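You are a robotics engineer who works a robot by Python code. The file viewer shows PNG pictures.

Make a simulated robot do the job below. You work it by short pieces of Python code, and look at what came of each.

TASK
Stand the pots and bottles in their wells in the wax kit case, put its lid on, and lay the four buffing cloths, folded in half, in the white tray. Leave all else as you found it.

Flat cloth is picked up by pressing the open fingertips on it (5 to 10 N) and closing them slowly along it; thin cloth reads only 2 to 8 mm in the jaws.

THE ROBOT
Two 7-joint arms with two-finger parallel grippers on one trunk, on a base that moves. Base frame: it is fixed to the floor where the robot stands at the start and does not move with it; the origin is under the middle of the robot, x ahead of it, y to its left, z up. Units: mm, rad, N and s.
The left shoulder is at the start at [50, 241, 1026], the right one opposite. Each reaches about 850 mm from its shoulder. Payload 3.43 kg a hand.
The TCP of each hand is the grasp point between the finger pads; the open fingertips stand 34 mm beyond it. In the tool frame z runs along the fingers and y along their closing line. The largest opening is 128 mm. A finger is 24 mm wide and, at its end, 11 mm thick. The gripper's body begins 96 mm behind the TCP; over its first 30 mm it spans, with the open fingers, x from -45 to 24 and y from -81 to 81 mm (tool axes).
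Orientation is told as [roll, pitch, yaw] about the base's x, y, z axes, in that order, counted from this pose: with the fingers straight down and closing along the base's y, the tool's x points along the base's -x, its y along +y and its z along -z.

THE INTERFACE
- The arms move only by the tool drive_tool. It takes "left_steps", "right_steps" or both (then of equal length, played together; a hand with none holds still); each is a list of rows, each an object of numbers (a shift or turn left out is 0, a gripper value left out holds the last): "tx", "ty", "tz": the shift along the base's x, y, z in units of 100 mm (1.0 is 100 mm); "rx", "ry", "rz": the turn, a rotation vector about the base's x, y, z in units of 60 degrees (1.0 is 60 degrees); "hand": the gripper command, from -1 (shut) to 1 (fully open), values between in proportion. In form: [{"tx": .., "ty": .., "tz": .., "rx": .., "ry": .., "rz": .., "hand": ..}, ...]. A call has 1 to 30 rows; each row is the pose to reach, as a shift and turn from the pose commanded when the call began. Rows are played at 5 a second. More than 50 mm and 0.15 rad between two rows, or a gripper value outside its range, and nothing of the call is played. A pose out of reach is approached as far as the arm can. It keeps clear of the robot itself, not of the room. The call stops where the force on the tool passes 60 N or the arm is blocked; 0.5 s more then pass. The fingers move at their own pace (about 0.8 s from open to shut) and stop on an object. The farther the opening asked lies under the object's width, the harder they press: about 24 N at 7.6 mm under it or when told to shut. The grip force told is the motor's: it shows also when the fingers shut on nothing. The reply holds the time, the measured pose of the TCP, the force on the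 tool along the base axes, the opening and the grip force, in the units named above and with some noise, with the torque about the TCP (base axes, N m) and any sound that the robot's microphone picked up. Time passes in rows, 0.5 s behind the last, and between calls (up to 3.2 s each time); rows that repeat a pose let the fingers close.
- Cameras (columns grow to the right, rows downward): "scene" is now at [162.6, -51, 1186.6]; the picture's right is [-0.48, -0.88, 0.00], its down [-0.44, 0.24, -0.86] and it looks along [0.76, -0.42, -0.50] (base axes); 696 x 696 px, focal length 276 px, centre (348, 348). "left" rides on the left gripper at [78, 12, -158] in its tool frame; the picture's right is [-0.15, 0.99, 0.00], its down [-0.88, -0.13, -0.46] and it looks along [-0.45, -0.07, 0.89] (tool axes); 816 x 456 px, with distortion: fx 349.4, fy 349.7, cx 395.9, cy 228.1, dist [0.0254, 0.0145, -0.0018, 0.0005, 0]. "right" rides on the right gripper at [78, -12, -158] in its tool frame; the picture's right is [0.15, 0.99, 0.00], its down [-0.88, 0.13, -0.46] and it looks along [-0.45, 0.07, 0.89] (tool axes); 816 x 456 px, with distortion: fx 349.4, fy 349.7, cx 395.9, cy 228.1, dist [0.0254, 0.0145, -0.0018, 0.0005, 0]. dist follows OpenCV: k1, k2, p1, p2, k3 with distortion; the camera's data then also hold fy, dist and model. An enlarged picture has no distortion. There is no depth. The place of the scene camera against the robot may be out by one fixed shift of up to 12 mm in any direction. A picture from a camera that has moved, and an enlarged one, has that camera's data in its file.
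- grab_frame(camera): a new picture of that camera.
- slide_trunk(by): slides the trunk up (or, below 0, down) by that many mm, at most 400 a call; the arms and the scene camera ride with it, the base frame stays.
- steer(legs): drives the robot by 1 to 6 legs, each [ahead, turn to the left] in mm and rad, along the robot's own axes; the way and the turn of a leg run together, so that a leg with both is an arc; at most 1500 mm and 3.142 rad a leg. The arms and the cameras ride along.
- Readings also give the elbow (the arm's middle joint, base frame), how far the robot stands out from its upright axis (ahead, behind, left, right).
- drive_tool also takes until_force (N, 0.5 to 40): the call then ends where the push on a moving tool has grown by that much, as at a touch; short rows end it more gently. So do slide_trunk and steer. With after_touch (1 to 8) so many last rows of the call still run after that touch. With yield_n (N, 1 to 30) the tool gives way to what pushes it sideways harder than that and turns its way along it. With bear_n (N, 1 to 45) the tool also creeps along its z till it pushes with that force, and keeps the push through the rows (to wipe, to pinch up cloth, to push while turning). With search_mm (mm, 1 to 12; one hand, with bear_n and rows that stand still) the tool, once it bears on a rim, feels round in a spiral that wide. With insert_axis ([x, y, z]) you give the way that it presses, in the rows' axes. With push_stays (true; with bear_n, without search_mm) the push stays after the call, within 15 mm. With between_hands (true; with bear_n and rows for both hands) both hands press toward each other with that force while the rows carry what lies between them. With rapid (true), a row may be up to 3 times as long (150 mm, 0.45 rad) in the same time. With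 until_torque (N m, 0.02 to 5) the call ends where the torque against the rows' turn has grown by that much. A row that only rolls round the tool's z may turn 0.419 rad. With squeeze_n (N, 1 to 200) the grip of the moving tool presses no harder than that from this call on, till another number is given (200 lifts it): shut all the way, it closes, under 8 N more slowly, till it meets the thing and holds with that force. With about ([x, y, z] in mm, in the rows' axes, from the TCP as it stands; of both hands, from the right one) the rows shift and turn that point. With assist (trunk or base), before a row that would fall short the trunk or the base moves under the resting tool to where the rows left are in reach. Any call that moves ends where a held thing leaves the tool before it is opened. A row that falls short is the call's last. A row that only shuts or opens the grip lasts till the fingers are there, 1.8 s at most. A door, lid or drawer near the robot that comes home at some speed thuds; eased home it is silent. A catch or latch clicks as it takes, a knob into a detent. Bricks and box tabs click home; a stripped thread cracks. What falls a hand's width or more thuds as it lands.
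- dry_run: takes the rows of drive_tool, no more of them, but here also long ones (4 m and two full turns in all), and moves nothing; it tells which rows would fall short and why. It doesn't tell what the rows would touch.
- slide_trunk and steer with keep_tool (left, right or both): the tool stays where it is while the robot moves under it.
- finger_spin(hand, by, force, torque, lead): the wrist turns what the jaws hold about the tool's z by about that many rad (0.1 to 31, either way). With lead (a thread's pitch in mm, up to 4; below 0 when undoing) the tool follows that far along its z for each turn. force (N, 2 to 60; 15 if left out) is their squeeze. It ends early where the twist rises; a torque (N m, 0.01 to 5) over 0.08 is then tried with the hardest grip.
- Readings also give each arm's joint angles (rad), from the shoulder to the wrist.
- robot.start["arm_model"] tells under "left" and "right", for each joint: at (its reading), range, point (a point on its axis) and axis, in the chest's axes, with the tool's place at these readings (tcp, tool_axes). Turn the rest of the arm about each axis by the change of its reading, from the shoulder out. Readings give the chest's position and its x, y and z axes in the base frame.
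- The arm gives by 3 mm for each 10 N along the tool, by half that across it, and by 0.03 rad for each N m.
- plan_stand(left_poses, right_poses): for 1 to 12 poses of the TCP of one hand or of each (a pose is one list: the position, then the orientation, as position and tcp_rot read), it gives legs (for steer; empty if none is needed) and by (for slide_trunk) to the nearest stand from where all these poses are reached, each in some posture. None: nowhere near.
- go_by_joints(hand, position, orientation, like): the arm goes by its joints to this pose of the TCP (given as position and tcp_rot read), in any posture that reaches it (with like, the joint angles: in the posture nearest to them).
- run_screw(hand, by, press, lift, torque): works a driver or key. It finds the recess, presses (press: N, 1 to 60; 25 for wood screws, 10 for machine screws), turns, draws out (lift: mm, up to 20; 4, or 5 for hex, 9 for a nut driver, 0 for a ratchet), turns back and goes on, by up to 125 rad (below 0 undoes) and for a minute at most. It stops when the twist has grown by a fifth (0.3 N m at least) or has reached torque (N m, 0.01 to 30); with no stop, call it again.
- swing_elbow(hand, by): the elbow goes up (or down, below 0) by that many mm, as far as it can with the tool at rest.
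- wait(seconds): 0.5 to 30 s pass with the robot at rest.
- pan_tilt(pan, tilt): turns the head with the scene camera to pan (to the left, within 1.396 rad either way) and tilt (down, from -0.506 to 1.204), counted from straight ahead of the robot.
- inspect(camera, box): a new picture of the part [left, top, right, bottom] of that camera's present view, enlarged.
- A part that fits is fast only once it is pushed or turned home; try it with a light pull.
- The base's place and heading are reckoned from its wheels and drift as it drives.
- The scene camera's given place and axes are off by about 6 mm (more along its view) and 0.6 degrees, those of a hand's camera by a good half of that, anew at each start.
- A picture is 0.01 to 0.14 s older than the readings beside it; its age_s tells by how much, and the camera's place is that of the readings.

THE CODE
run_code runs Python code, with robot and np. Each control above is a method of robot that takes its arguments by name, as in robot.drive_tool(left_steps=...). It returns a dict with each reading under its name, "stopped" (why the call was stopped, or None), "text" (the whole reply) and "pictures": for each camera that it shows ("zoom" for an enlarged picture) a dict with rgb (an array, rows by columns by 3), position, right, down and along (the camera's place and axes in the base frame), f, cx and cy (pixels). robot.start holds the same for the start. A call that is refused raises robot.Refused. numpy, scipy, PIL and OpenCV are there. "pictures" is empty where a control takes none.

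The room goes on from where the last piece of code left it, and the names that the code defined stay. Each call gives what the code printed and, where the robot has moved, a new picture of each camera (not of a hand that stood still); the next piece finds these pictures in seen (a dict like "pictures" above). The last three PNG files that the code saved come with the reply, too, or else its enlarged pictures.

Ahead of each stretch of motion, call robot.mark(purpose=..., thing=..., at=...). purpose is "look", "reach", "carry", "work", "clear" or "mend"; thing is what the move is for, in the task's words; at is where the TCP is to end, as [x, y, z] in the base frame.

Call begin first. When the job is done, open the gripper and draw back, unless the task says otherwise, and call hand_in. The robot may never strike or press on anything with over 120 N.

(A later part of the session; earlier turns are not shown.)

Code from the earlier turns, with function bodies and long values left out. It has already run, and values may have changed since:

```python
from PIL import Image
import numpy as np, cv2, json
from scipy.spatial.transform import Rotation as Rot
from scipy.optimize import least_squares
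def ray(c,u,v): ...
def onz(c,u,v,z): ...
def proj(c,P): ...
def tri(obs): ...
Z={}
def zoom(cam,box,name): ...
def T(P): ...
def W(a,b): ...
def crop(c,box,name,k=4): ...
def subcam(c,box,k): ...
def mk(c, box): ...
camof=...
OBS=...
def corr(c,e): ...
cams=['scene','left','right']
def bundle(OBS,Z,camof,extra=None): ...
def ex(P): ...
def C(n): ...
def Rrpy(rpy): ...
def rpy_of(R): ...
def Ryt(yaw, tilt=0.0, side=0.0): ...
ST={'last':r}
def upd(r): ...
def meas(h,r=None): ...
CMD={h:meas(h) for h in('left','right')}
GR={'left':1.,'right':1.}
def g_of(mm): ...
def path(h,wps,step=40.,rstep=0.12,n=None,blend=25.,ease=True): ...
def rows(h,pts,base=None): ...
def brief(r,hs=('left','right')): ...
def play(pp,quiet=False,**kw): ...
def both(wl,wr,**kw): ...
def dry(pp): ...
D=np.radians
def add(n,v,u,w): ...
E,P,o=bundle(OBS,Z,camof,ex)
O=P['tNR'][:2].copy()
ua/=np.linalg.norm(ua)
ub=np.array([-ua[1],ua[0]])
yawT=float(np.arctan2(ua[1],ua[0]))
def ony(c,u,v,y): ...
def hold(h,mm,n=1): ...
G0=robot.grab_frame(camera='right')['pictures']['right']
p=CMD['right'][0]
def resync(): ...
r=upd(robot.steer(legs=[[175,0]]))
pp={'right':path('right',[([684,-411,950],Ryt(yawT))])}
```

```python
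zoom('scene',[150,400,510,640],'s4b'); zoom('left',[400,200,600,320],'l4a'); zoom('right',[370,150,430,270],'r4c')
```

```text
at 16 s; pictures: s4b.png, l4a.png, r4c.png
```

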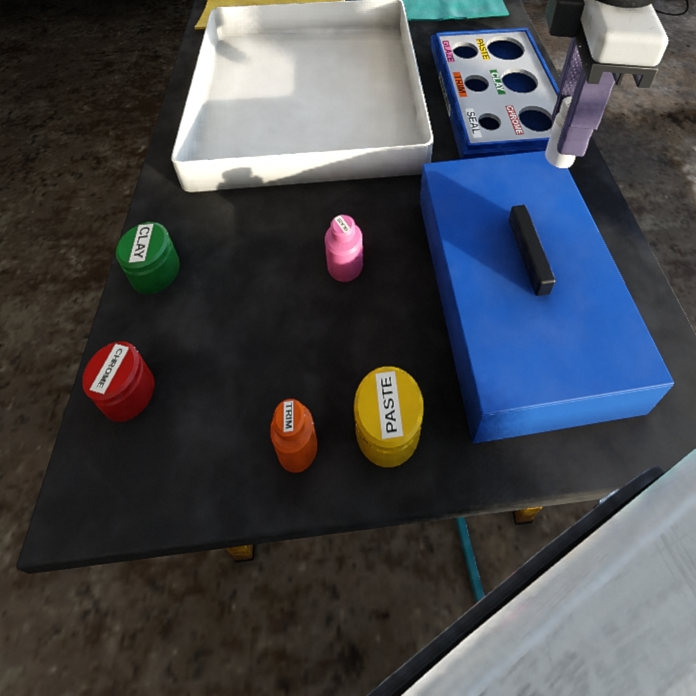

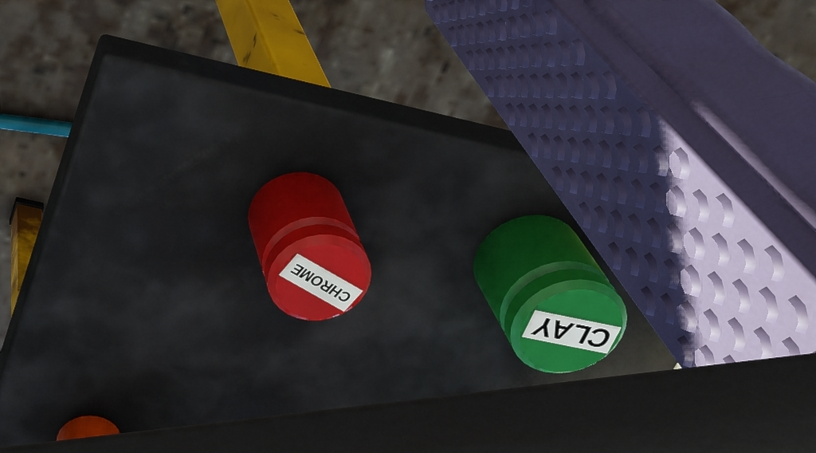

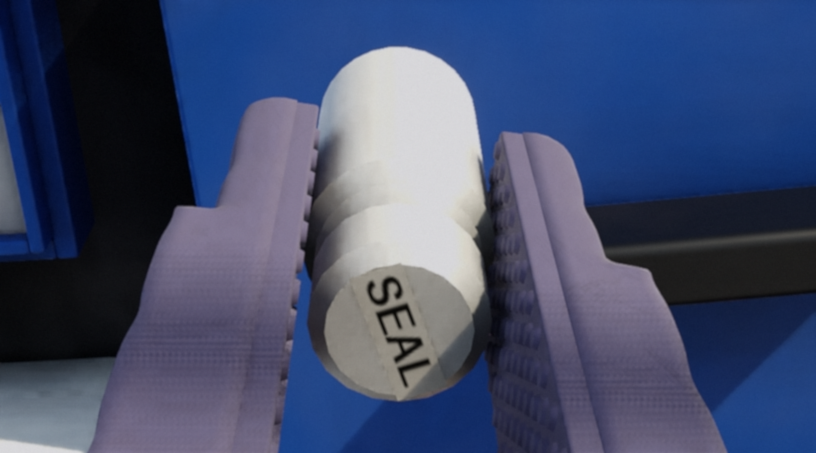

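```python
standof={v:0 for v in camof}
def reg(v,cam,st): camof[v]=cam; standof[v]=st
for v,cm in {'r4a':'right','r4b':'right','r4c':'right','s4a':'scene','s4b':'scene','l4a':'left'}.items(): reg(v,cm,1)
for n,p in {'wpaste':(184,196.5),'wclay':(367,186),'wchrome':(550,176),'wglaze':(255.5,350),'wtrim':(422,341),'wseal':(590,331.5),'lipNR':(624,38),'lipFR':(7,82),'lipFL':(200,441),'lipNL':(698,412),'cNRt':(641,19),'cNRb':(660,20),'cFRt':(8,63)}.items(): add(n,'r4a',*p)
for n,p in {'lidNR':(669,42),'lidNL':(609,333),'lidFR':(148,96),'lidNRb':(588,27),'lidFRb':(168,70),'paste':(543,410)}.items(): add(n,'r4b',*p)
add('lidFRb','r3b',478,191)
for n,p in {'wpaste':(415,179),'wclay':(457.5,276.5),'wchrome':(507,390),'wglaze':(294.5,185),'wtrim':(328,284.5),'wseal':(367,399.5),'lipFR':(481,118),'lipFL':(207,133),'lipNL':(299,470),'cFLt':(191,141),'lidFL':(166,526)}.items(): add(n,'s4a',*p)
add('lipNL','s3a',319,367)
OBS.pop('cFRt')
for n,p in {'tNL':(17,567),'lidNR':(674,382),'lidNL':(480,414),'lidFL':(424,165),'lidNRb':(649,413),'lidNLb':(474,444),'paste':(388,403),'trim':(290,416),'glaze':(342,225),'chrome':(111,369),'clay':(143,243)}.items(): add(n,'s4b',*p)
for n,p in {'tNL':(103,35),'chrome':(319,280),'clay':(571,329)}.items(): add(n,'l4a',*p)
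TOOLOBS=[]  # (view, hand pose, u, v, tool xyz with None where unknown)
def shift(c,d,about=np.array([600.,-200,0])):
    Rz=Rot.from_euler('z',d[2]).as_matrix(); e=dict(c)
    e['position']=Rz@(np.asarray(c['position'])-about)+about+[d[0],d[1],0]
    for k in('right','down','along'): e[k]=Rz@np.asarray(c[k])
    return e
def bundle2(cur,extra=None):
    names=[n for n in OBS if len(OBS[n])>1]
    P0=np.array([P[n] if n in P else tri([(Z[v],u,w) for v,u,w in OBS[n]])[0] for n in names])
    sig=np.array([[4,4,6,.007,.007,.007],[2.5,2.5,3.5,.004,.004,.004],[2.5,2.5,3.5,.004,.004,.004]])
    sts=sorted(set(standof.values())-{cur}); ns=3*len(sts); sg2=np.tile([10,10,.02],len(sts))
    used=sorted({v for n in names for v,_,_ in OBS[n]})
    byv={v:[(i,u,w) for i,n in enumerate(names) for vv,u,w in OBS[n] if vv==v] for v in used}
    def cams_(x):
        E=x[:18].reshape(3,6)*sig; Dd=dict(zip(sts,(x[18:18+ns]*sg2).reshape(-1,3))); Dd[cur]=np.zeros(3); return E,Dd
    def f(x):
        E,Dd=cams_(x); Pq=x[18+ns:].reshape(-1,3); res=[x[:18+ns]]
        for v in used:
            c=shift(corr(Z[v],E[cams.index(camof[v])]),Dd[standof[v]]); a=np.array(byv[v],float)
            res.append(((proj(c,Pq[a[:,0].astype(int)])-a[:,1:])/max(1.0,Z[v]['f']/700)).ravel())
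        for v,(p,Rm),u,w,t in TOOLOBS:
            c=corr(Z[v],E[cams.index(camof[v])]); q=tool_at(c,p,Rm,u,w,t[2])
            res.append(np.array([(q[i]-t[i])/0.4 for i in(0,1) if t[i] is not None]))
        if extra: res.append(np.array(extra(dict(zip(names,Pq)))))
        return np.concatenate(res)
    o=least_squares(f,np.r_[np.zeros(18+ns),P0.ravel()],loss='soft_l1')
    E,Dd=cams_(o.x)
    return dict(zip(cams,E)),Dd,dict(zip(names,o.x[18+ns:].reshape(-1,3))),o
def tool_at(c,p,Rm,u,w,tz):
    o_,d=ray(c,u,w); o_=Rm.T@(o_-p); d=Rm.T@d; return o_+d*(tz-o_[2])/d[2]
def C(n): return shift(corr(Z[n],E[camof[n]]),DD.get(standof[n],np.zeros(3)))
def report():
    global O,ua,ub,yawT
    for k in E: print(k,E[k][:3],np.degrees(E[k][3:]).round(2).tolist())
    print({k:(v[:2].round(1).tolist(),round(float(np.degrees(v[2])),2)) for k,v in DD.items()})
    O=P['tNR'][:2].copy(); ua=(P['tFR']-P['tNR'])[:2]; ua/=np.linalg.norm(ua); ub=np.array([-ua[1],ua[0]]); yawT=float(np.arctan2(ua[1],ua[0])); print(np.degrees(yawT))
    for k in P: print(k,P[k],T(P[k]))
    print('rms',np.sqrt(np.mean(o.fun[18:]**2)))
E,DD,P,o=bundle2(1,ex); report()
pr=meas('right'); c=C('r4c')
print('cap',tool_at(c,*pr,399,332,-11.3),'tips',tool_at(c,*pr,318,105,34),tool_at(c,*pr,502,132,34),'bottom edge',tool_at(c,*pr,399,47,69.5))
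```

```text
scene [ 6.7  5.4 -5.9] [-0.27, 0.14, -0.41]
left [-0.8 -0.   0.4] [0.15, 0.44, 0.08]
right [-3.5 -2.4  0.2] [-0.24, 0.32, -0.0]
{0: ([-0.6, -0.7], 0.0), 1: ([0.0, 0.0], 0.0)}
-22.7256442889623
tNR [ 283.7 -398.5  797. ] [0. 0.]
tNL [515.4 152.4 796.8] [  0.9 597.6]
tFR [1383.2 -859.   797. ] [1192.   -0.]
lidNR [ 359.2 -340.8  869.2] [47.3 82.4]
lidNL [ 415.4 -190.6  869.3] [ 41.2 242.6]
lidFL [ 639.4 -275.8  869.2] [280.6 250.6]
lidFR [ 583.2 -425.7  868.9] [286.7  90.6]
lidNRb [ 358.9 -340.8  797.9] [47.  82.3]
lidNLb [ 415.5 -191.5  797.2] [ 41.6 241.8]
paste [ 460.7 -132.5  854.3] [ 60.5 313.7]
trim [483.3 -57.4 878.6] [ 52.3 391.7]
glaze [ 610.5 -161.9  877.3] [210.  344.4]
seal [ 367.3 -380.2  878.4] [70.  49.1]
chrome [592.4  63.1 857.5] [106.4 545. ]
clay [699.2  20.7 857.5] [221.3 547.1]
wchrome [ 660.4 -470.8  824.6] [375.3  78.8]
wseal [ 685.4 -411.3  824.5] [375.5 143.4]
wpaste [ 796.9 -529.3  824.2] [523.8  77.6]
wclay [ 728.2 -499.9  824.3] [449.2  78.2]
wglaze [ 821.9 -469.3  824.5] [523.7 142.7]
wtrim [ 753.5 -440.2  824.7] [449.4 143. ]
cNRb [ 596.2 -500.4  798.7] [327.6  26.7]
cNRt [ 597.  -501.   820.3] [328.6  26.5]
lipNR [ 604.1 -497.6  828.5] [333.7  32.4]
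lipFR [ 815.3 -586.2  830.6] [562.8  32.2]
lipFL [ 873.3 -448.1  830.5] [563. 182.]
cFLt [ 881.1 -444.3  820.7] [568.7 188.6]
lipNL [ 663.1 -358.7  829.1] [334.5 183.3]
lidFRb [ 583.2 -425.8  799.1] [286.8  90.5]
rms 1.0088252582208963
cap [ -0.1  -2.7 -11.3] tips [ 12.3 -16.6  34. ] [12.1 11.9 34. ] bottom edge [12.5 -3.9 69.5]
at 16 s; pictures: none, as the robot has not moved
```

```python
TOOLOBS+=[('r4c',pr,399,332,(None,0.,-10.5)),('r4c',pr,318,105,(12.,-14.25,34.)),('r4c',pr,502,132,(12.,14.25,34.))]
E,DD,P,o=bundle2(1,ex); report()
c=C('r4c')
print('cap',tool_at(c,*pr,399,332,-10.5),'tips',tool_at(c,*pr,318,105,34),tool_at(c,*pr,502,132,34),'bottom edge',tool_at(c,*pr,399,47,70))
for n in ('wseal','wtrim','wglaze','wchrome','wclay','wpaste'):
    print(n,[(v,(onz(C(v),u,w,P[n][2])-P[n])[:2].round(1).tolist()) for v,u,w in OBS[n]])
```

```text
scene [ 6.3  5.8 -5.8] [-0.31, 0.21, -0.39]
left [-0.6 -0.7  0.4] [0.17, 0.4, 0.16]
right [-1.2 -1.2  0.9] [-0.04, 0.2, 0.04]
{0: ([-0.4, -0.6], 0.01), 1: ([0.0, 0.0], 0.0)}
-22.774886861396997
tNR [ 282.9 -397.2  797.5] [0. 0.]
tNL [514.9 152.1 797.1] [  1.3 596.3]
tFR [1378.8 -857.3  797.5] [1188.6   -0. ]
lidNR [ 358.3 -339.7  869.5] [47.3 82.2]
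lidNL [ 414.7 -190.2  869.5] [ 41.4 241.9]
lidFL [ 638.  -275.3  869.4] [280.2 249.9]
lidFR [ 581.6 -424.7  869.2] [286.1  90.3]
lidNRb [ 358.1 -339.8  798.4] [47.1 82. ]
lidNLb [ 414.7 -190.9  797.6] [ 41.7 241.2]
paste [ 460.1 -132.2  854.2] [ 60.8 312.9]
trim [482.8 -57.2 878.4] [ 52.7 390.8]
glaze [ 609.6 -161.7  877.1] [210.1 343.6]
seal [ 366.3 -378.9  879.2] [69.8 49.1]
chrome [592.3  63.3 856.7] [107.1 544.3]
clay [699.1  20.7 856.5] [222.  546.4]
wchrome [ 658.8 -470.   824.8] [374.8  78.4]
wseal [ 683.8 -410.6  824.7] [374.9 142.8]
wpaste [ 795.3 -528.8  824.3] [523.4  77. ]
wclay [ 726.7 -499.2  824.4] [448.7  77.7]
wglaze [ 820.2 -468.7  824.6] [523.1 142. ]
wtrim [ 751.9 -439.6  824.8] [448.8 142.5]
cNRb [ 594.7 -499.6  799. ] [327.2  26.2]
cNRt [ 595.5 -500.1  820.6] [328.   26.1]
lipNR [ 602.4 -496.6  828.9] [333.1  32. ]
lipFR [ 814.5 -586.1  830. ] [563.3  31.6]
lipFL [ 871.8 -447.7  830.3] [562.6 181.4]
cFLt [ 880.1 -444.3  820. ] [568.9 187.8]
lipNL [ 661.5 -358.1  829.4] [333.9 182.6]
lidFRb [ 581.7 -425.1  799.3] [286.3  90. ]
rms 1.0649284874879288
cap [ -0.9  -0.6 -10.5] tips [ 12.  -14.6  34. ] [11.8 13.8 34. ] bottom edge [12.2 -1.9 70. ]
wseal [('s2a', [0.6, -0.7]), ('s1c', [0.5, -0.4]), ('r2a', [0.5, -0.1]), ('s3a', [-0.7, -0.5]), ('r3b', [-0.1, -0.0]), ('r4a', [0.2, 0.3]), ('s4a', [-0.0, -0.6])]
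wtrim [('s2a', [0.5, -1.2]), ('s1c', [0.1, 0.4]), ('s0b', [-0.2, 0.3]), ('s3a', [-0.9, -0.2]), ('r3b', [0.0, 0.0]), ('r4a', [0.2, 0.1]), ('s4a', [-0.4, -0.2])]
wglaze [('s2a', [1.2, -1.1]), ('s1c', [-0.1, 1.6]), ('s0b', [-0.7, 1.4]), ('s3a', [-2.1, 0.7]), ('r4a', [0.1, -0.1]), ('s4a', [-0.4, -0.2])]
wchrome [('s2a', [0.3, -0.1]), ('s1c', [0.3, -0.1]), ('r2a', [-0.7, 0.0]), ('s3a', [-0.6, 0.5]), ('r3b', [0.3, 0.1]), ('r4a', [-0.1, -0.1]), ('s4a', [-0.2, -0.1])]
wclay [('s2a', [0.6, 0.3]), ('s1c', [-0.1, 0.6]), ('s0b', [-0.9, 1.1]), ('s3a', [-0.3, 0.7]), ('r4a', [-0.2, -0.3]), ('s4a', [0.0, 0.3])]
wpaste [('s2a', [1.6, -0.3]), ('s1c', [-2.0, 2.0]), ('s0b', [-1.0, 2.1]), ('s3a', [-1.4, 2.0]), ('r4a', [-0.3, -0.4]), ('s4a', [-0.8, 1.1])]
at 16 s; pictures: none, as the robot has not moved
```

```python
def over(well,Rm,off,z):
    # off: thing's axis from TCP, in tool frame
    d=Rm@np.array(off,float); return np.array([well[0]-d[0],well[1]-d[1],z])
Rm=Ryt(yawT); q=over(P['wseal'],Rm,[-1,0,0],910)
r=play({'right':path('right',[([q[0]-25,q[1]+5,975],Ryt(yawT+0.15)),(q+[0,0,25],Rm),(q,Rm)],blend=15)})
z=zoom('right',[250,80,550,280],'r5a'); reg('r5a','right',1)
def circ(c,ctr,rad,n=48):
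    a=np.linspace(0,2*np.pi,n); return proj(c,np.asarray(ctr)+rad*np.stack([np.cos(a),np.sin(a),0*a],1))
def overlay(n,items,name=None):
    im=Z[n]['rgb'].copy(); c=C(n)
    for it in items:
        if it[0]=='c': pts=circ(c,it[1],it[2])
        else: pts=proj(c,np.array(it[1]))
        cv2.polylines(im,[np.round(pts*8).astype(np.int32)],False,it[-1] if isinstance(it[-1],tuple) else (255,0,0),1,cv2.LINE_AA,3)
    Image.fromarray(im).save((name or n)+'.png')
WR={'wseal':15.7,'wtrim':18.2,'wglaze':20.5,'wchrome':24.,'wclay':26.5,'wpaste':30.}
pm,Rmm=meas('right'); bb=pm+Rmm@[-1,0,70]
overlay('r5a',[('c',P[k],WR[k]) for k in WR]+[('c',bb,14,(0,255,0))]); print('bottom',bb)
zoom('scene',[340,330,460,450],'s5a'); reg('s5a','scene',1); overlay('s5a',[('c',P[k],WR[k]) for k in WR]+[('c',bb,14,(0,255,0))])
```

```text
t 19.4 stopped: None
  right [683.0, -410.3, 910.3] [-0.002, -0.005, -0.394] F [2.0, -1.1, 0.0] T [0.25, 0.37, 0.02] w 26.9 gf 14.0 q [-1.044, 2.374, 0.414, 1.426, 2.161, -0.934, 0.632] elb [437.0, -451.0, 1315.0]
  > right joints allow a turn about the tool's z of: [2.443, -3.665]
bottom [ 684.2 -410.9  840.3]
at 19 s; pictures: scene, right, r5a.png, s5a.png
```

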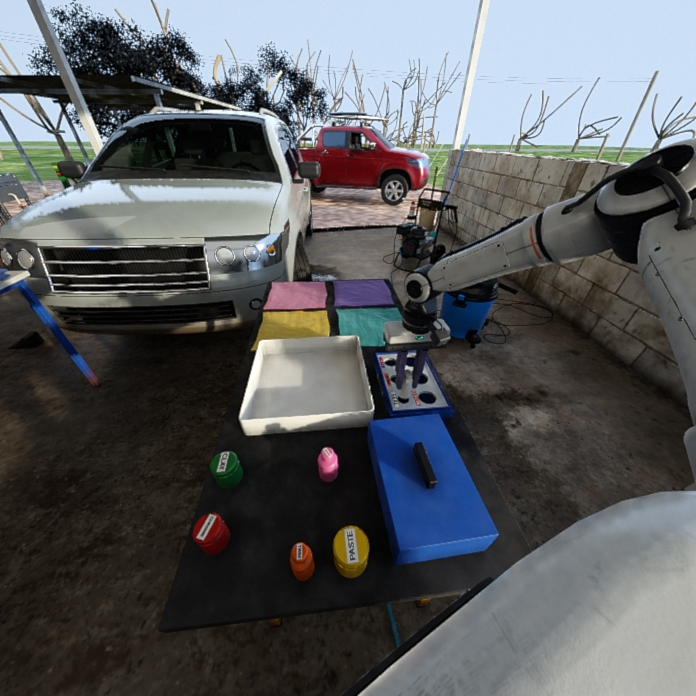

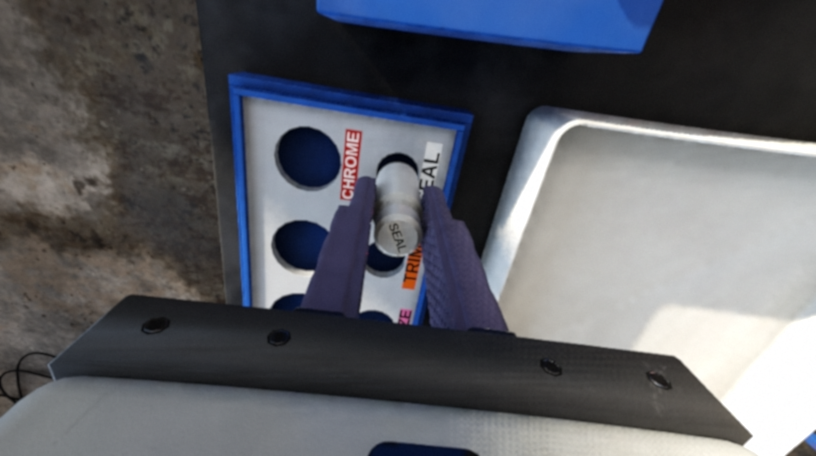

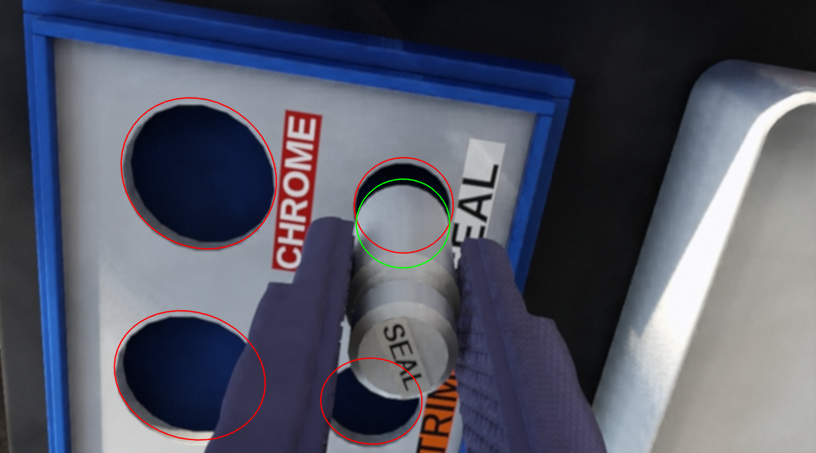

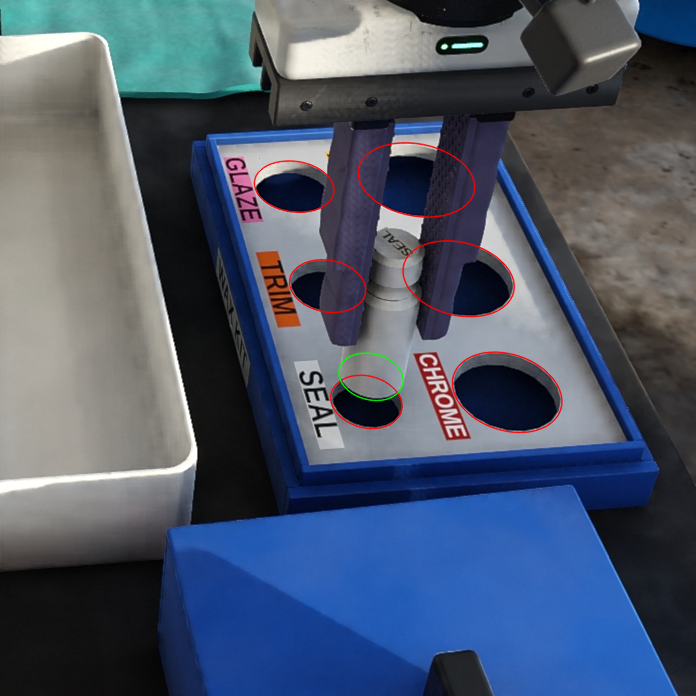

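```python
def down(h,z,f=5,step=8,**kw):
    p,Rm=CMD[h]; n=max(2,int(np.ceil(abs(p[2]-z)/step)))
    return play({h:[(np.array([p[0],p[1],p[2]+(z-p[2])*(i+1)/n]),Rm,GR[h]) for i in range(n)]},until_force=f,**kw)
r=down('right',868)
```

```text
t 21.7 stopped: stopped in row 6 (right hand): the force on the tool changed by as much as was asked; the commanded pose now lies on the row's line, as far along as the tool got
  right [682.8, -409.7, 874.7] [-0.002, -0.005, -0.393] F [1.3, -1.5, 1.9] T [0.44, 0.11, 0.04] w 26.9 gf 13.6 q [-1.141, 2.388, 0.429, 1.393, 2.15, -0.867, 0.632] elb [448.0, -448.0, 1295.0]
  > right joints allow a turn about the tool's z of: [2.443, -3.665]
  > stopped in row 6 (right hand): the force on the tool changed by as much as was asked; the commanded pose now lies on the row's line, as far along as the tool got
at 22 s; pictures: scene, right
```

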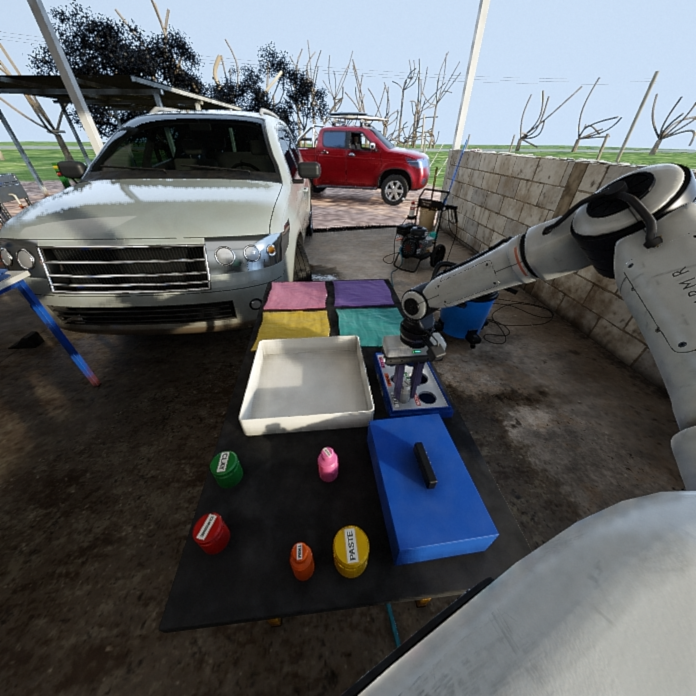

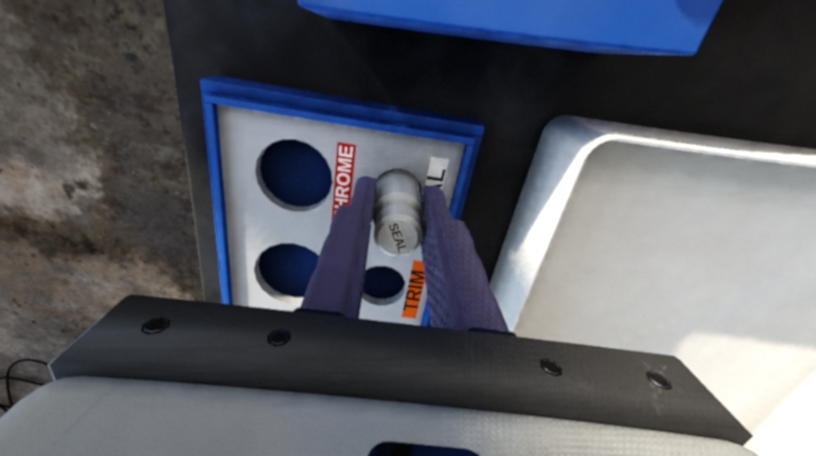

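```python
def gpose(xy,zg,Rm,tz=23.,tx=0.): return np.array([xy[0],xy[1],zg])-Rm@np.array([tx,0,tz])
Rp=Ryt(yawT,D(18)); gp=gpose(P['paste'],843,Rp)
p=CMD['right'][0]
wp=[([p[0],p[1],950],None,48),([560,-280,985],Ryt(yawT,D(9)),60),(gp+[0,0,95],Rp,74),(gp+[0,0,55],Rp,74)]
pp={'right':path('right',wp)}
dry(pp)
pl=gpose(P['wpaste'],848,Rp)
dry({'right':path('right',wp+[(gp,),(gp+[0,0,130],),(pl+[0,0,125],),(pl,)])})
```

```text
right hand would fall short: row 12, 13, 14, 15 (row 12: joint 4 at its end (1 is at the shoulder); short by 37.0 mm and 0.035 rad; the last pose is in reach with the trunk moved by -300.0 mm; with assist the robot looks for a place from which the rows are in reach)
right hand would fall short: row 10, 11, 12, 13, 14, 15, 16, 28, 29, 30 (row 10: joint 4 at its end (1 is at the shoulder); short by 61.0 mm and 0.052 rad; another posture of the arm reaches the last pose; with assist the robot looks for a place from which the rows are in reach)
at 22 s; pictures: scene
```

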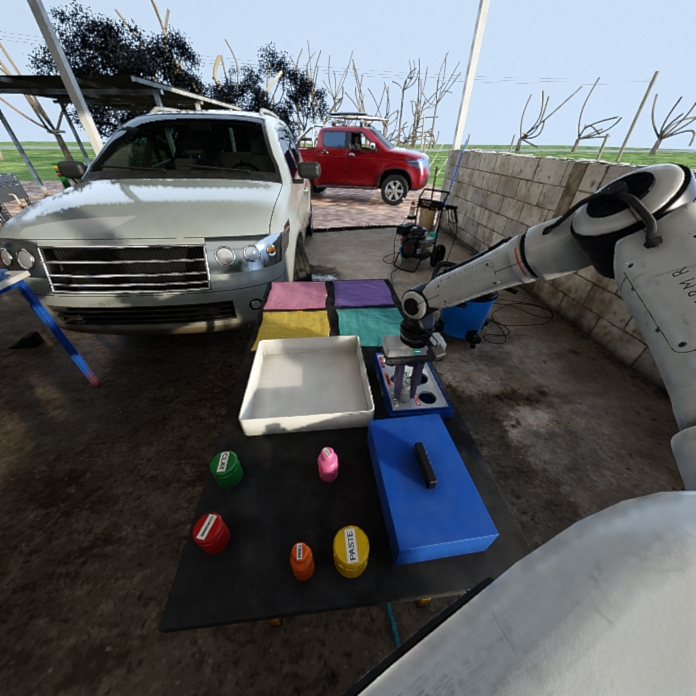

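```python
AM=robot.start['arm_model']
def fk(h,q,full=False):
    m=AM[h]; Rr=np.eye(3); t=np.zeros(3); pts=[];axs=[]
    for i in range(7):
        a=np.array(m['axis'][i]); a=a/np.linalg.norm(a); p=np.array(m['point'][i]); pts.append(Rr@p+t); axs.append(Rr@a)
        Ri=Rot.from_rotvec(a*(q[i]-m['at'][i])).as_matrix(); t=Rr@(p-Ri@p)+t; Rr=Rr@Ri
    pos=Rr@np.array(m['tcp'])+t; Rt=Rr@np.array(m['tool_axes']).T
    return (pos,Rt,np.array(pts),np.array(axs)) if full else (pos,Rt)
def chest(r=None):
    r=r or ST['last']; return np.array(r['chest position'],float),np.array(r['chest axes'],float).T
cp,cR=chest(); q=ST['last']['right_joint angles']; p_,R2=fk('right',q); print(cR@p_+cp,rpy_of(cR@R2).round(3).tolist())
for q4 in (0.035,0.3,0.6,1,2,2.3,2.513):
    qq=list(q); qq[3]=q4; f=fk('right',qq,True); print(q4,np.linalg.norm(f[2][5]-f[2][1]))
def wrist(p,Rm): return np.array(p)-Rm[:,2]*236
def sh(h,cp_=None,cR_=None):
    a,b=chest() if cp_ is None else (cp_,cR_); return a+b@np.array([50,241.2 if h=='left' else -241.1,0])
def reach(h,p,Rm): return float(np.linalg.norm(wrist(p,Rm)-sh(h)))
print(reach('right',gp,Rp),reach('right',gp+[0,0,55],Rp),reach('right',pl,Rp),reach('right',pl+[0,0,100],Rp))
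for n in ('paste','clay','chrome','glaze','trim'):
    for t in (0,10,18,25):
        out=[]
        for yw in (-23,-60,-90,-113):
            Rm=Ryt(D(yw),D(t)); g=gpose(P[n],843,Rm); out.append((round(reach('right',g,Rm)),round(reach('right',g+[0,0,80],Rm))))
        Rm=Ryt(yawT,D(t)); print(n,t,out,'well',round(reach('right',gpose(P['w'+n],848,Rm),Rm)))
```

```text
[ 683.7 -409.6  875.3] [-0.002, -0.008, -0.392]
0.035 610.6389073160883
0.3 609.1708640062818
0.6 594.6336624286505
1 554.5836939483289
2 363.4157398310289
2.3 285.9094192558137
2.513 226.8950470071507
245.32299546713497 222.06929133542278 567.9319420130304 555.2347218094174
paste 0 [(279, 257), (279, 257), (279, 257), (279, 257)] well 644
paste 10 [(256, 231), (281, 258), (301, 280), (313, 293)] well 600
paste 18 [(246, 216), (290, 265), (324, 302), (343, 323)] well 568
paste 25 [(243, 208), (303, 275), (346, 323), (371, 350)] well 542
clay 0 [(550, 539), (550, 539), (550, 539), (550, 539)] well 571
clay 10 [(525, 513), (552, 540), (573, 562), (586, 575)] well 527
clay 18 [(509, 495), (557, 545), (595, 583), (616, 605)] well 495
clay 25 [(498, 482), (564, 550), (614, 602), (643, 630)] well 470
chrome 0 [(487, 475), (487, 475), (487, 475), (487, 475)] well 498
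chrome 10 [(470, 457), (498, 485), (517, 505), (528, 516)] well 456
chrome 18 [(461, 446), (510, 496), (544, 531), (561, 548)] well 424
chrome 25 [(457, 439), (523, 508), (568, 554), (590, 576)] well 400
glaze 0 [(405, 390), (405, 390), (405, 390), (405, 390)] well 642
glaze 10 [(371, 354), (395, 379), (417, 402), (432, 417)] well 599
glaze 18 [(350, 329), (392, 374), (431, 415), (457, 441)] well 566
glaze 25 [(335, 310), (394, 374), (446, 428), (480, 463)] well 540
trim 0 [(333, 315), (333, 315), (333, 315), (333, 315)] well 569
trim 10 [(315, 295), (342, 323), (361, 344), (372, 354)] well 526
trim 18 [(308, 284), (355, 334), (387, 369), (404, 387)] well 494
trim 25 [(306, 279), (369, 347), (412, 392), (433, 415)] well 469
at 22 s; pictures: none, as the robot has not moved
```

```python
Rp=Ryt(D(-48),D(16)); gp=gpose(P['paste'],843,Rp); Rw=Ryt(yawT,D(16)); pl=gpose(P['wpaste'],848,Rw)
p=CMD['right'][0]
wp=[([p[0],p[1],955],None,48),([570,-280,975],Ryt(D(-36),D(8)),60),(gp+[10,-10,85],Rp,74),(gp+[0,0,58],Rp,74)]
pp={'right':path('right',wp,blend=15)}
print(min(reach('right',a,b) for a,b,c in pp['right']))
dry(pp)
dry({'right':path('right',wp+[(gp,),(gp+[0,0,85],),([560,-250,985],Ryt(D(-36),D(16))),(pl+[0,0,105],Rw),(pl,)])})
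```

```text
248.01721137578934
right hand would fall short: row 12, 13, 14 (row 12: joint 1, 2 at its end (1 is at the shoulder); short by 27.0 mm and 0.035 rad; another posture of the arm reaches the last pose; with assist the robot looks for a place from which the rows are in reach)
right hand would fall short: row 10, 11, 12, 13, 14, 15, 16, 28, 29, 30 (row 10: joint 1, 2 at its end (1 is at the shoulder); short by 5.0 mm and 0.0 rad; another posture of the arm reaches the last pose; with assist the robot looks for a place from which the rows are in reach)
at 22 s; pictures: scene
```

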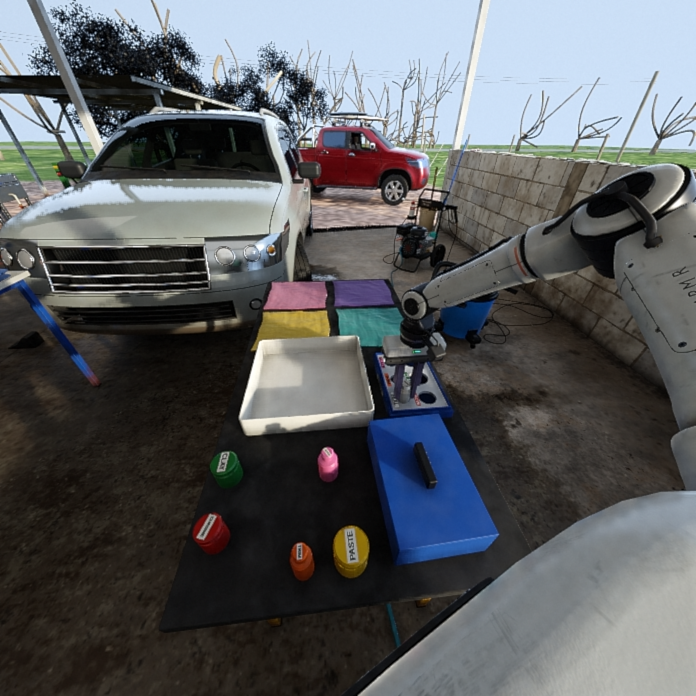

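```python
LO=np.array([a for a,b in AM['right']['range']]); HI=np.array([b for a,b in AM['right']['range']])
def ik(h,p,Rm,q0,cpR=None,wq=0.5,qpref=None):
    cp,cR=cpR or chest(); pt=cR.T@(np.array(p)-cp); Rt=cR.T@Rm; q=np.clip(np.array(q0,float),LO+.01,HI-.01)
    qp=q.copy() if qpref is None else np.array(qpref)
    def f(x):
        a,b=fk(h,x); return np.r_[a-pt,300*Rot.from_matrix(b@Rt.T).as_rotvec(),wq*(x-qp)]
    o_=least_squares(f,q,bounds=(LO,HI),max_nfev=60)
    return o_.x,float(np.linalg.norm(o_.fun[:6]))
def elb(h,q,cpR=None):
    cp,cR=cpR or chest(); return cR@fk(h,q,True)[2][3]+cp
rng=np.random.default_rng(0)
def allik(h,p,Rm,n=25,cpR=None):
    out=[]
    for i in range(n):
        q,e=ik(h,p,Rm,rng.uniform(LO,HI),cpR,wq=0.05)
        if e<1: out.append(q)
    out.sort(key=lambda q:elb(h,q,cpR)[2]); return out
for nm,(pq,Rq) in {'paste hi':(gp+[30,-30,150],Rp),'paste':(gp,Rp),'wpaste':(pl,Rw)}.items():
    print(nm)
    for q in allik('right',pq,Rq): print('  ',np.round(q,2).tolist(),elb('right',q),'margin',round(float(min(np.min(q-LO),np.min(HI-q))),2))
```

```text
paste hi
   [1.53, 0.61, -1.42, 2.42, -1.63, 1.92, -0.52] [ 494.4 -403.4 1208.4] margin 0.08
   [1.55, 0.62, -1.44, 2.42, -1.63, 1.91, -0.52] [ 494.2 -403.9 1213.4] margin 0.09
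   [1.56, 0.62, -1.44, 2.42, -1.63, 1.9, -0.52] [ 494.1 -404.  1214.1] margin 0.09
   [-1.1, 2.56, 1.25, 2.42, 1.65, -1.49, 2.61] [ 473.5 -394.4 1331.9] margin 0.0
   [-1.1, 2.57, 1.25, 2.42, -1.49, 1.49, -0.53] [ 473.3 -394.1 1332.8] margin 0.0
   [-1.1, 2.57, 1.25, 2.42, 1.65, -1.49, 2.61] [ 473.3 -394.1 1332.8] margin 0.0
   [-1.1, 2.57, 1.25, 2.42, 1.65, -1.49, 2.61] [ 473.3 -394.1 1332.8] margin 0.0
   [2.12, 0.55, -1.96, 2.42, 1.68, -1.41, 2.61] [ 466.8 -387.7 1352.6] margin 0.09
paste
   [-0.3, -0.34, -0.56, 2.34, -0.8, -2.01, 0.86] [ 160.4 -127.3  935. ] margin 0.0
   [-0.33, -0.39, -0.54, 2.34, -0.84, -1.96, 0.81] [ 153.6 -113.8  942.7] margin 0.01
   [0.91, 0.5, -1.51, 2.34, 0.81, -2.01, 2.55] [ 451.8 -373.2 1043.3] margin 0.0
   [0.91, 0.5, -1.51, 2.34, 0.81, -2.01, 2.55] [ 451.8 -373.2 1043.3] margin 0.0
   [0.91, 0.5, -1.51, 2.34, 0.81, -2.01, 2.55] [ 451.8 -373.2 1043.3] margin 0.0
   [0.97, 0.5, -1.57, 2.34, 0.85, -1.96, 2.59] [ 462.1 -373.7 1057.9] margin 0.04
   [1.01, 0.5, -1.6, 2.34, 0.87, -1.94, 2.61] [ 467.2 -373.6 1065.7] margin 0.07
   [1.12, 0.5, -1.7, 2.34, 0.93, -1.86, 2.68] [ 482.2 -371.6 1090.5] margin 0.15
   [1.15, 0.49, -1.72, 2.34, 0.94, -1.84, 2.7] [ 485.7 -370.7 1096.7] margin 0.17
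   [1.15, 0.49, -1.72, 2.34, -2.2, 1.84, -0.44] [ 485.9 -370.6 1097.2] margin 0.17
   [1.23, 0.48, -1.79, 2.34, -2.16, 1.78, -0.4] [ 495.6 -367.1 1116.1] margin 0.17
   [1.26, 0.47, -1.83, 2.34, 1.0, -1.75, 2.76] [ 499.7 -365.  1125. ] margin 0.17
   [1.6, 0.34, -2.12, 2.34, 1.13, -1.45, 2.93] [ 527.6 -328.7 1213.8] margin 0.08
wpaste
   [0.91, 0.38, 0.31, 0.82, 0.0, -1.5, -0.09] [ 466.4 -361.7 1054.8] margin 0.51
   [0.92, 0.34, 0.41, 0.82, -0.1, -1.5, -0.13] [ 471.8 -351.7 1055.6] margin 0.51
   [0.93, 0.33, 0.43, 0.82, -0.13, -1.5, -0.15] [ 473.4 -348.9 1056.1] margin 0.51
   [0.89, 0.46, 0.11, 0.82, 0.2, -1.49, -0.0] [ 456.4 -382.  1056.7] margin 0.52
   [0.96, 0.27, 0.58, 0.82, 2.86, 1.48, 2.93] [ 482.2 -333.9 1060.5] margin 0.0
   [0.89, 0.56, -0.1, 0.82, 0.41, -1.46, 0.09] [ 447.1 -403.1 1064.1] margin 0.54
   [1.05, 0.18, 0.85, 0.82, 2.59, 1.43, 2.81] [ 497.9 -310.6 1075.4] margin 0.19
   [0.92, 0.67, -0.41, 0.82, 0.67, -1.4, 0.2] [ 438.3 -427.9 1081. ] margin 0.61
   [0.94, 0.7, -0.51, 0.82, 0.75, -1.37, 0.23] [ 436.4 -434.5 1087.7] margin 0.63
   [1.01, 0.77, -0.74, 0.82, 0.93, -1.31, 0.28] [ 433.7 -447.4 1104.5] margin 0.69
   [1.15, 0.84, -1.12, 0.82, 1.19, -1.21, 0.35] [ 433.8 -460.3 1132.9] margin 0.78
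   [1.15, 0.84, -1.14, 0.82, 1.2, -1.2, 0.35] [ 433.9 -460.8 1134.4] margin 0.78
   [1.41, 0.07, 1.73, 0.82, 1.74, 1.11, 2.59] [ 532.6 -283.4 1162.2] margin 0.42
   [1.34, 0.87, -1.58, 0.82, 1.48, -1.08, 0.38] [ 439.1 -465.3 1166.2] margin 0.78
   [1.42, 0.08, 1.77, 0.82, 1.71, 1.1, 2.58] [ 533.2 -284.2 1166.4] margin 0.42
   [1.37, 0.87, -1.65, 0.82, -1.61, 1.05, -2.76] [ 440.5 -465.1 1171.7] margin 0.24
   [1.71, 0.27, 2.57, 0.82, -2.37, -0.76, -0.41] [ 524.7 -334.7 1241.2] margin 0.0
at 22 s; pictures: none, as the robot has not moved
```

```python
cp,cR=chest()
qa,e=ik('right',[670,-405,990],Ryt(yawT),ST['last']['right_joint angles']); print(qa.round(2).tolist(),e)
for tgt,Rq in (([520,-250,1000],Ryt(D(-40),D(8))),(gp+[30,-30,130],Rp)):
    qb,e=ik('right',tgt,Rq,[1.8,0.55,-1.75,2.4,1.55,-1.6,2.6]); print(qb.round(2).tolist(),e,elb('right',qb))
    for t in np.linspace(0,1,9):
        p_,R_2=fk('right',qa+(qb-qa)*t); print('  ',cR@p_+cp,(cR@R_2)[:,2].round(2).tolist())
```

```text
[-0.82, 2.34, 0.39, 1.52, 2.17, -1.09, 0.66] 0.0005400828029063796
[1.82, 1.1, -1.77, 2.37, 1.54, -1.56, 1.96] 0.0015399382464664955 [ 384.7 -508.1 1251.1]
   [ 670. -405.  990.] [-0.0, 0.0, -1.0]
   [ 612.4 -484.  1018.9] [0.01, -0.04, -1.0]
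   [ 554.5 -510.8 1011.6] [0.0, 0.02, -1.0]
   [ 518.3 -489.6  983.9] [-0.01, 0.12, -0.99]
   [ 507.6 -434.4  958.7] [-0.03, 0.22, -0.98]
   [ 511.2 -365.1  950.1] [-0.05, 0.27, -0.96]
   [ 516.3 -301.8  958.5] [-0.06, 0.23, -0.97]
   [ 518.  -260.6  976.5] [-0.01, 0.11, -0.99]
   [ 520. -250. 1000.] [0.11, -0.09, -0.99]
[1.82, 0.6, -1.77, 2.43, 1.53, -1.63, 2.64] 0.00010715568553237941 [ 488.8 -401.1 1276.8]
   [ 670. -405.  990.] [-0.0, 0.0, -1.0]
   [ 602.  -482.1 1004.6] [-0.0, 0.02, -1.0]
   [ 543.3 -486.2  978.5] [-0.02, 0.14, -0.99]
   [ 516.2 -428.8  942.9] [-0.05, 0.29, -0.95]
   [ 512.4 -336.4  927. ] [-0.11, 0.4, -0.91]
   [ 509.7 -241.2  937. ] [-0.17, 0.41, -0.9]
   [ 496.8 -171.   958.3] [-0.18, 0.29, -0.94]
   [ 483.  -142.5  976.5] [-0.07, 0.06, -1.0]
   [ 485.8 -157.5  995.1] [0.18, -0.2, -0.96]
at 22 s; pictures: none, as the robot has not moved
```

```python
robot.mark(purpose='clear',thing='SEAL bottle',at=[670,-405,1005])
r=play({'right':hold('right',46)},quiet=True)
p=CMD['right'][0]
r=play({'right':path('right',[([p[0],p[1],935],None,46),([670,-405,1005],None,74)],blend=10)})
S6={'right':robot.grab_frame(camera='right')['pictures']['right']}
zoom('right',[250,60,560,300],'r6a'); reg('r6a','right',1)
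robot.mark(purpose='reach',thing='PASTE pot',at=[float(x) for x in gp])
tgt=[520,-250,1012]; Rq=Ryt(D(-40),D(8)); qb,e=ik('right',tgt,Rq,[1.75,1.1,-1.7,2.37,1.54,-1.6,1.96])
r=upd(robot.go_by_joints(hand='right',position=tgt,orientation=[float(x) for x in rpy_of(Rq)],like=[float(x) for x in qb])); CMD['right']=meas('right'); brief(r,['right'])
wp=[(gp+[10,-10,90],Rp,74),(gp+[0,0,55],Rp,74)]
pp={'right':path('right',wp,blend=15)}
dry({'right':path('right',wp+[(gp,),(gp+[0,0,85],),([560,-250,985],Ryt(D(-36),D(16))),(pl+[0,0,105],Rw),(pl,)])})
```

```text
t 24.1 stopped: None
  right [669.5, -405.8, 1005.1] [0.002, 0.002, -0.393] F [1.2, -0.7, -0.9] T [0.37, 0.19, 0.0] w 73.6 gf 0.1 q [-0.791, 2.323, 0.414, 1.515, 2.162, -1.141, 0.654] elb [397.0, -462.0, 1356.0]
  > right joints allow a turn about the tool's z of: [2.443, -3.665]
t 29.5 stopped: None
  right [519.5, -249.9, 1012.2] [0.002, -0.143, -0.696] F [2.5, -2.9, -0.6] T [0.63, 0.53, 0.02] w 73.6 gf 0.1 q [1.817, 1.1, -1.716, 2.374, 1.569, -1.595, 1.96] elb [384.0, -509.0, 1252.0]
every row is in reach
at 30 s; pictures: scene, right, r6a.png
```

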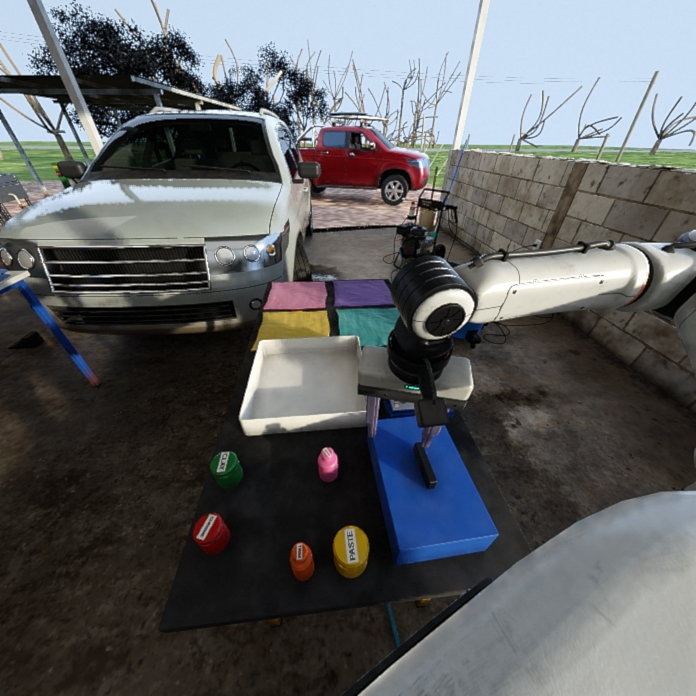

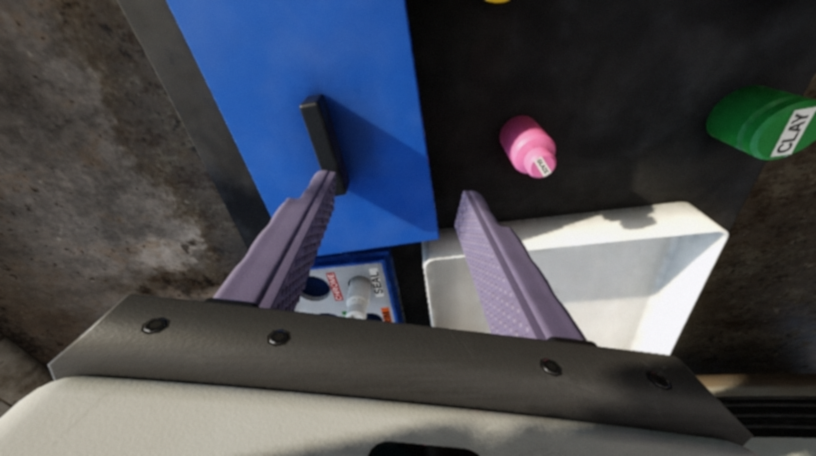

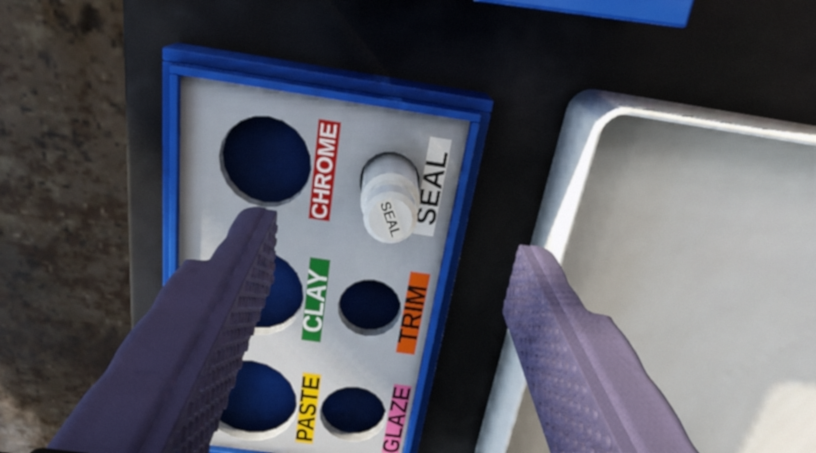

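```python
for n,p in {'wchrome':(265,162),'wtrim':(369,307.5),'wglaze':(352.5,414),'cNRt':(162,45),'lipNR':(167,62),'lipNL':(482,114)}.items(): add(n,'r6a',*p)
for n,p in {'wchrome':(199.5,176),'lipNL':(552,103)}.items(): add(n,'r5a',*p)
Z['R7']=seen['right']; reg('R7','right',1); add('glaze','R7',542,166); add('lidFL','R7',438,238)
r=play(pp)
zoom('right',[250,60,560,300],'r8a'); reg('r8a','right',1)
E,DD,P,o=bundle2(1,ex); report()
overlay('r8a',[('c',P['paste'],25),('c',P['paste']*[1,1,0]+[0,0,799],27,(0,255,0))])
```

```text
t 31.5 stopped: None
  right [455.5, -127.3, 919.7] [-0.002, -0.277, -0.836] F [2.7, -2.5, 1.5] T [0.71, 0.44, -0.01] w 73.6 gf 0.0 q [1.592, 0.424, -1.885, 2.416, 1.276, -1.621, 2.857] elb [520.0, -351.0, 1215.0]
  > right joints allow a turn about the tool's z of: [0.175, -5.934]
scene [ 6.6  5.1 -6.3] [-0.31, 0.21, -0.38]
left [-0.9 -0.4 -0.4] [0.15, 0.41, 0.18]
right [-1.  -1.2 -0.2] [-0.03, 0.16, 0.06]
{0: ([-0.5, -0.6], 0.01), 1: ([0.0, 0.0], 0.0)}
-22.79325939168099
tNR [ 282.6 -397.3  798.3] [0. 0.]
tNL [514.8 151.9 797.8] [  1.3 596.3]
tFR [1378.9 -858.   798.2] [1189.1   -0. ]
lidNR [ 358.  -339.9  870.2] [47.3 82.1]
lidNL [ 414.5 -190.4  870.2] [ 41.5 241.8]
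lidFL [ 638.  -275.8  870.2] [280.5 249.7]
lidFR [ 581.6 -425.1  869.9] [286.4  90.1]
lidNRb [ 357.8 -340.   799.1] [47.1 81.9]
lidNLb [ 414.6 -191.2  798.4] [ 41.8 241.1]
paste [ 460.  -132.5  854.9] [ 60.9 312.9]
trim [482.7 -57.4 879.1] [ 52.8 390.8]
glaze [ 609.7 -162.1  877.8] [210.4 343.5]
seal [ 366.  -379.2  879.9] [69.9 49. ]
chrome [592.2  63.  857.5] [107.1 544.3]
clay [699.   20.4 857.3] [222.1 546.4]
wchrome [ 658.9 -470.4  825.3] [375.1  78.4]
wseal [ 684.  -411.1  825.2] [375.3 142.7]
wpaste [ 795.5 -529.5  824.8] [524.   76.9]
wclay [ 726.8 -499.9  825. ] [449.2  77.5]
wglaze [ 820.7 -469.4  825.1] [524. 142.]
wtrim [ 752.3 -440.2  825.3] [449.6 142.3]
cNRb [ 594.6 -500.2  799.7] [327.5  26. ]
cNRt [ 595.  -500.5  821.9] [327.9  25.8]
lipNR [ 602.2 -497.4  829.8] [333.4  31.5]
lipFR [ 814.9 -587.   830.3] [564.2  31.3]
lipFL [ 872.2 -448.4  830.8] [563.3 181.3]
cFLt [ 880.1 -444.7  820.7] [569.2 187.8]
lipNL [ 662.4 -359.1  829.3] [335.3 182.3]
lidFRb [ 581.5 -425.6  800.2] [286.5  89.7]
rms 1.0800976084297633
at 31 s; pictures: scene, right, r8a.png
```

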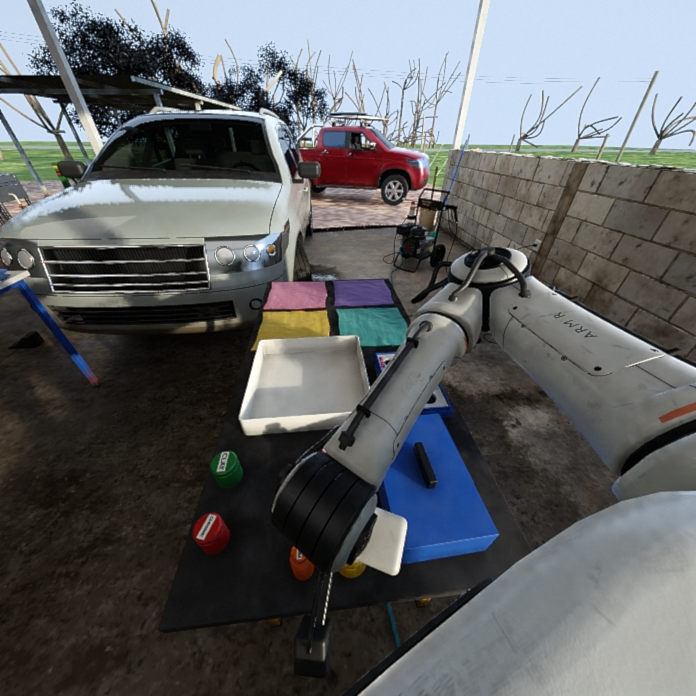

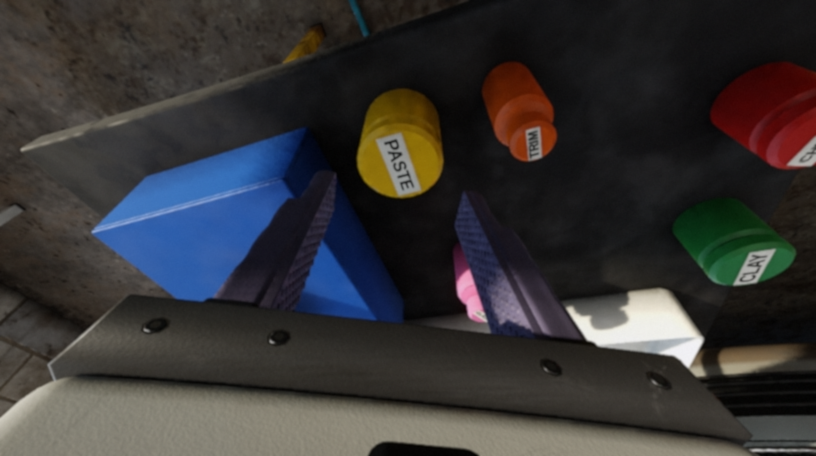

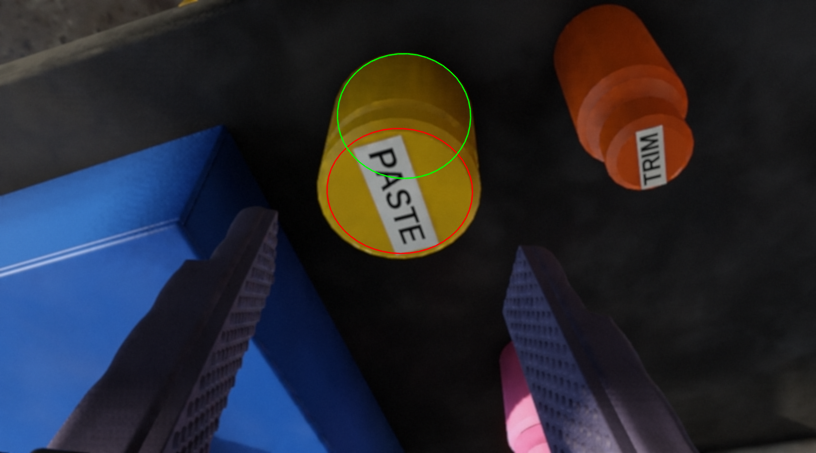

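```python
add('paste','r8a',398,193); add('trim','r8a',651,156)
r=play({'right':path('right',[(gp,Rp,70)],step=22)})
r=play({'right':hold('right',0)},squeeze_n=18)
zoom('right',[310,130,490,290],'r9a'); reg('r9a','right',1)
pr=meas('right'); overlay('r9a',[('c',P['paste'],25),('c',P['paste']*[1,1,0]+[0,0,799],27,(0,255,0))])
```

```text
t 32.9 stopped: None
  right [455.8, -127.7, 864.7] [0.0, -0.277, -0.836] F [1.5, -2.7, 1.5] T [0.87, 0.35, 0.13] w 70.6 gf 0.0 q [1.491, 0.398, -2.021, 2.344, 1.093, -1.557, 2.869] elb [521.0, -345.0, 1183.0]
  > right joints allow a turn about the tool's z of: [0.349, -6.109]
t 34.1 stopped: None
  right [455.9, -127.5, 864.7] [0.0, -0.277, -0.841] F [1.5, -1.9, 2.1] T [0.79, 0.32, 0.11] w 55.4 gf 16.9 q [1.489, 0.398, -2.019, 2.342, 1.094, -1.559, 2.873] elb [521.0, -345.0, 1182.0]
  > right joints allow a turn about the tool's z of: [0.349, -6.109]
at 34 s; pictures: scene, right, r9a.png
```

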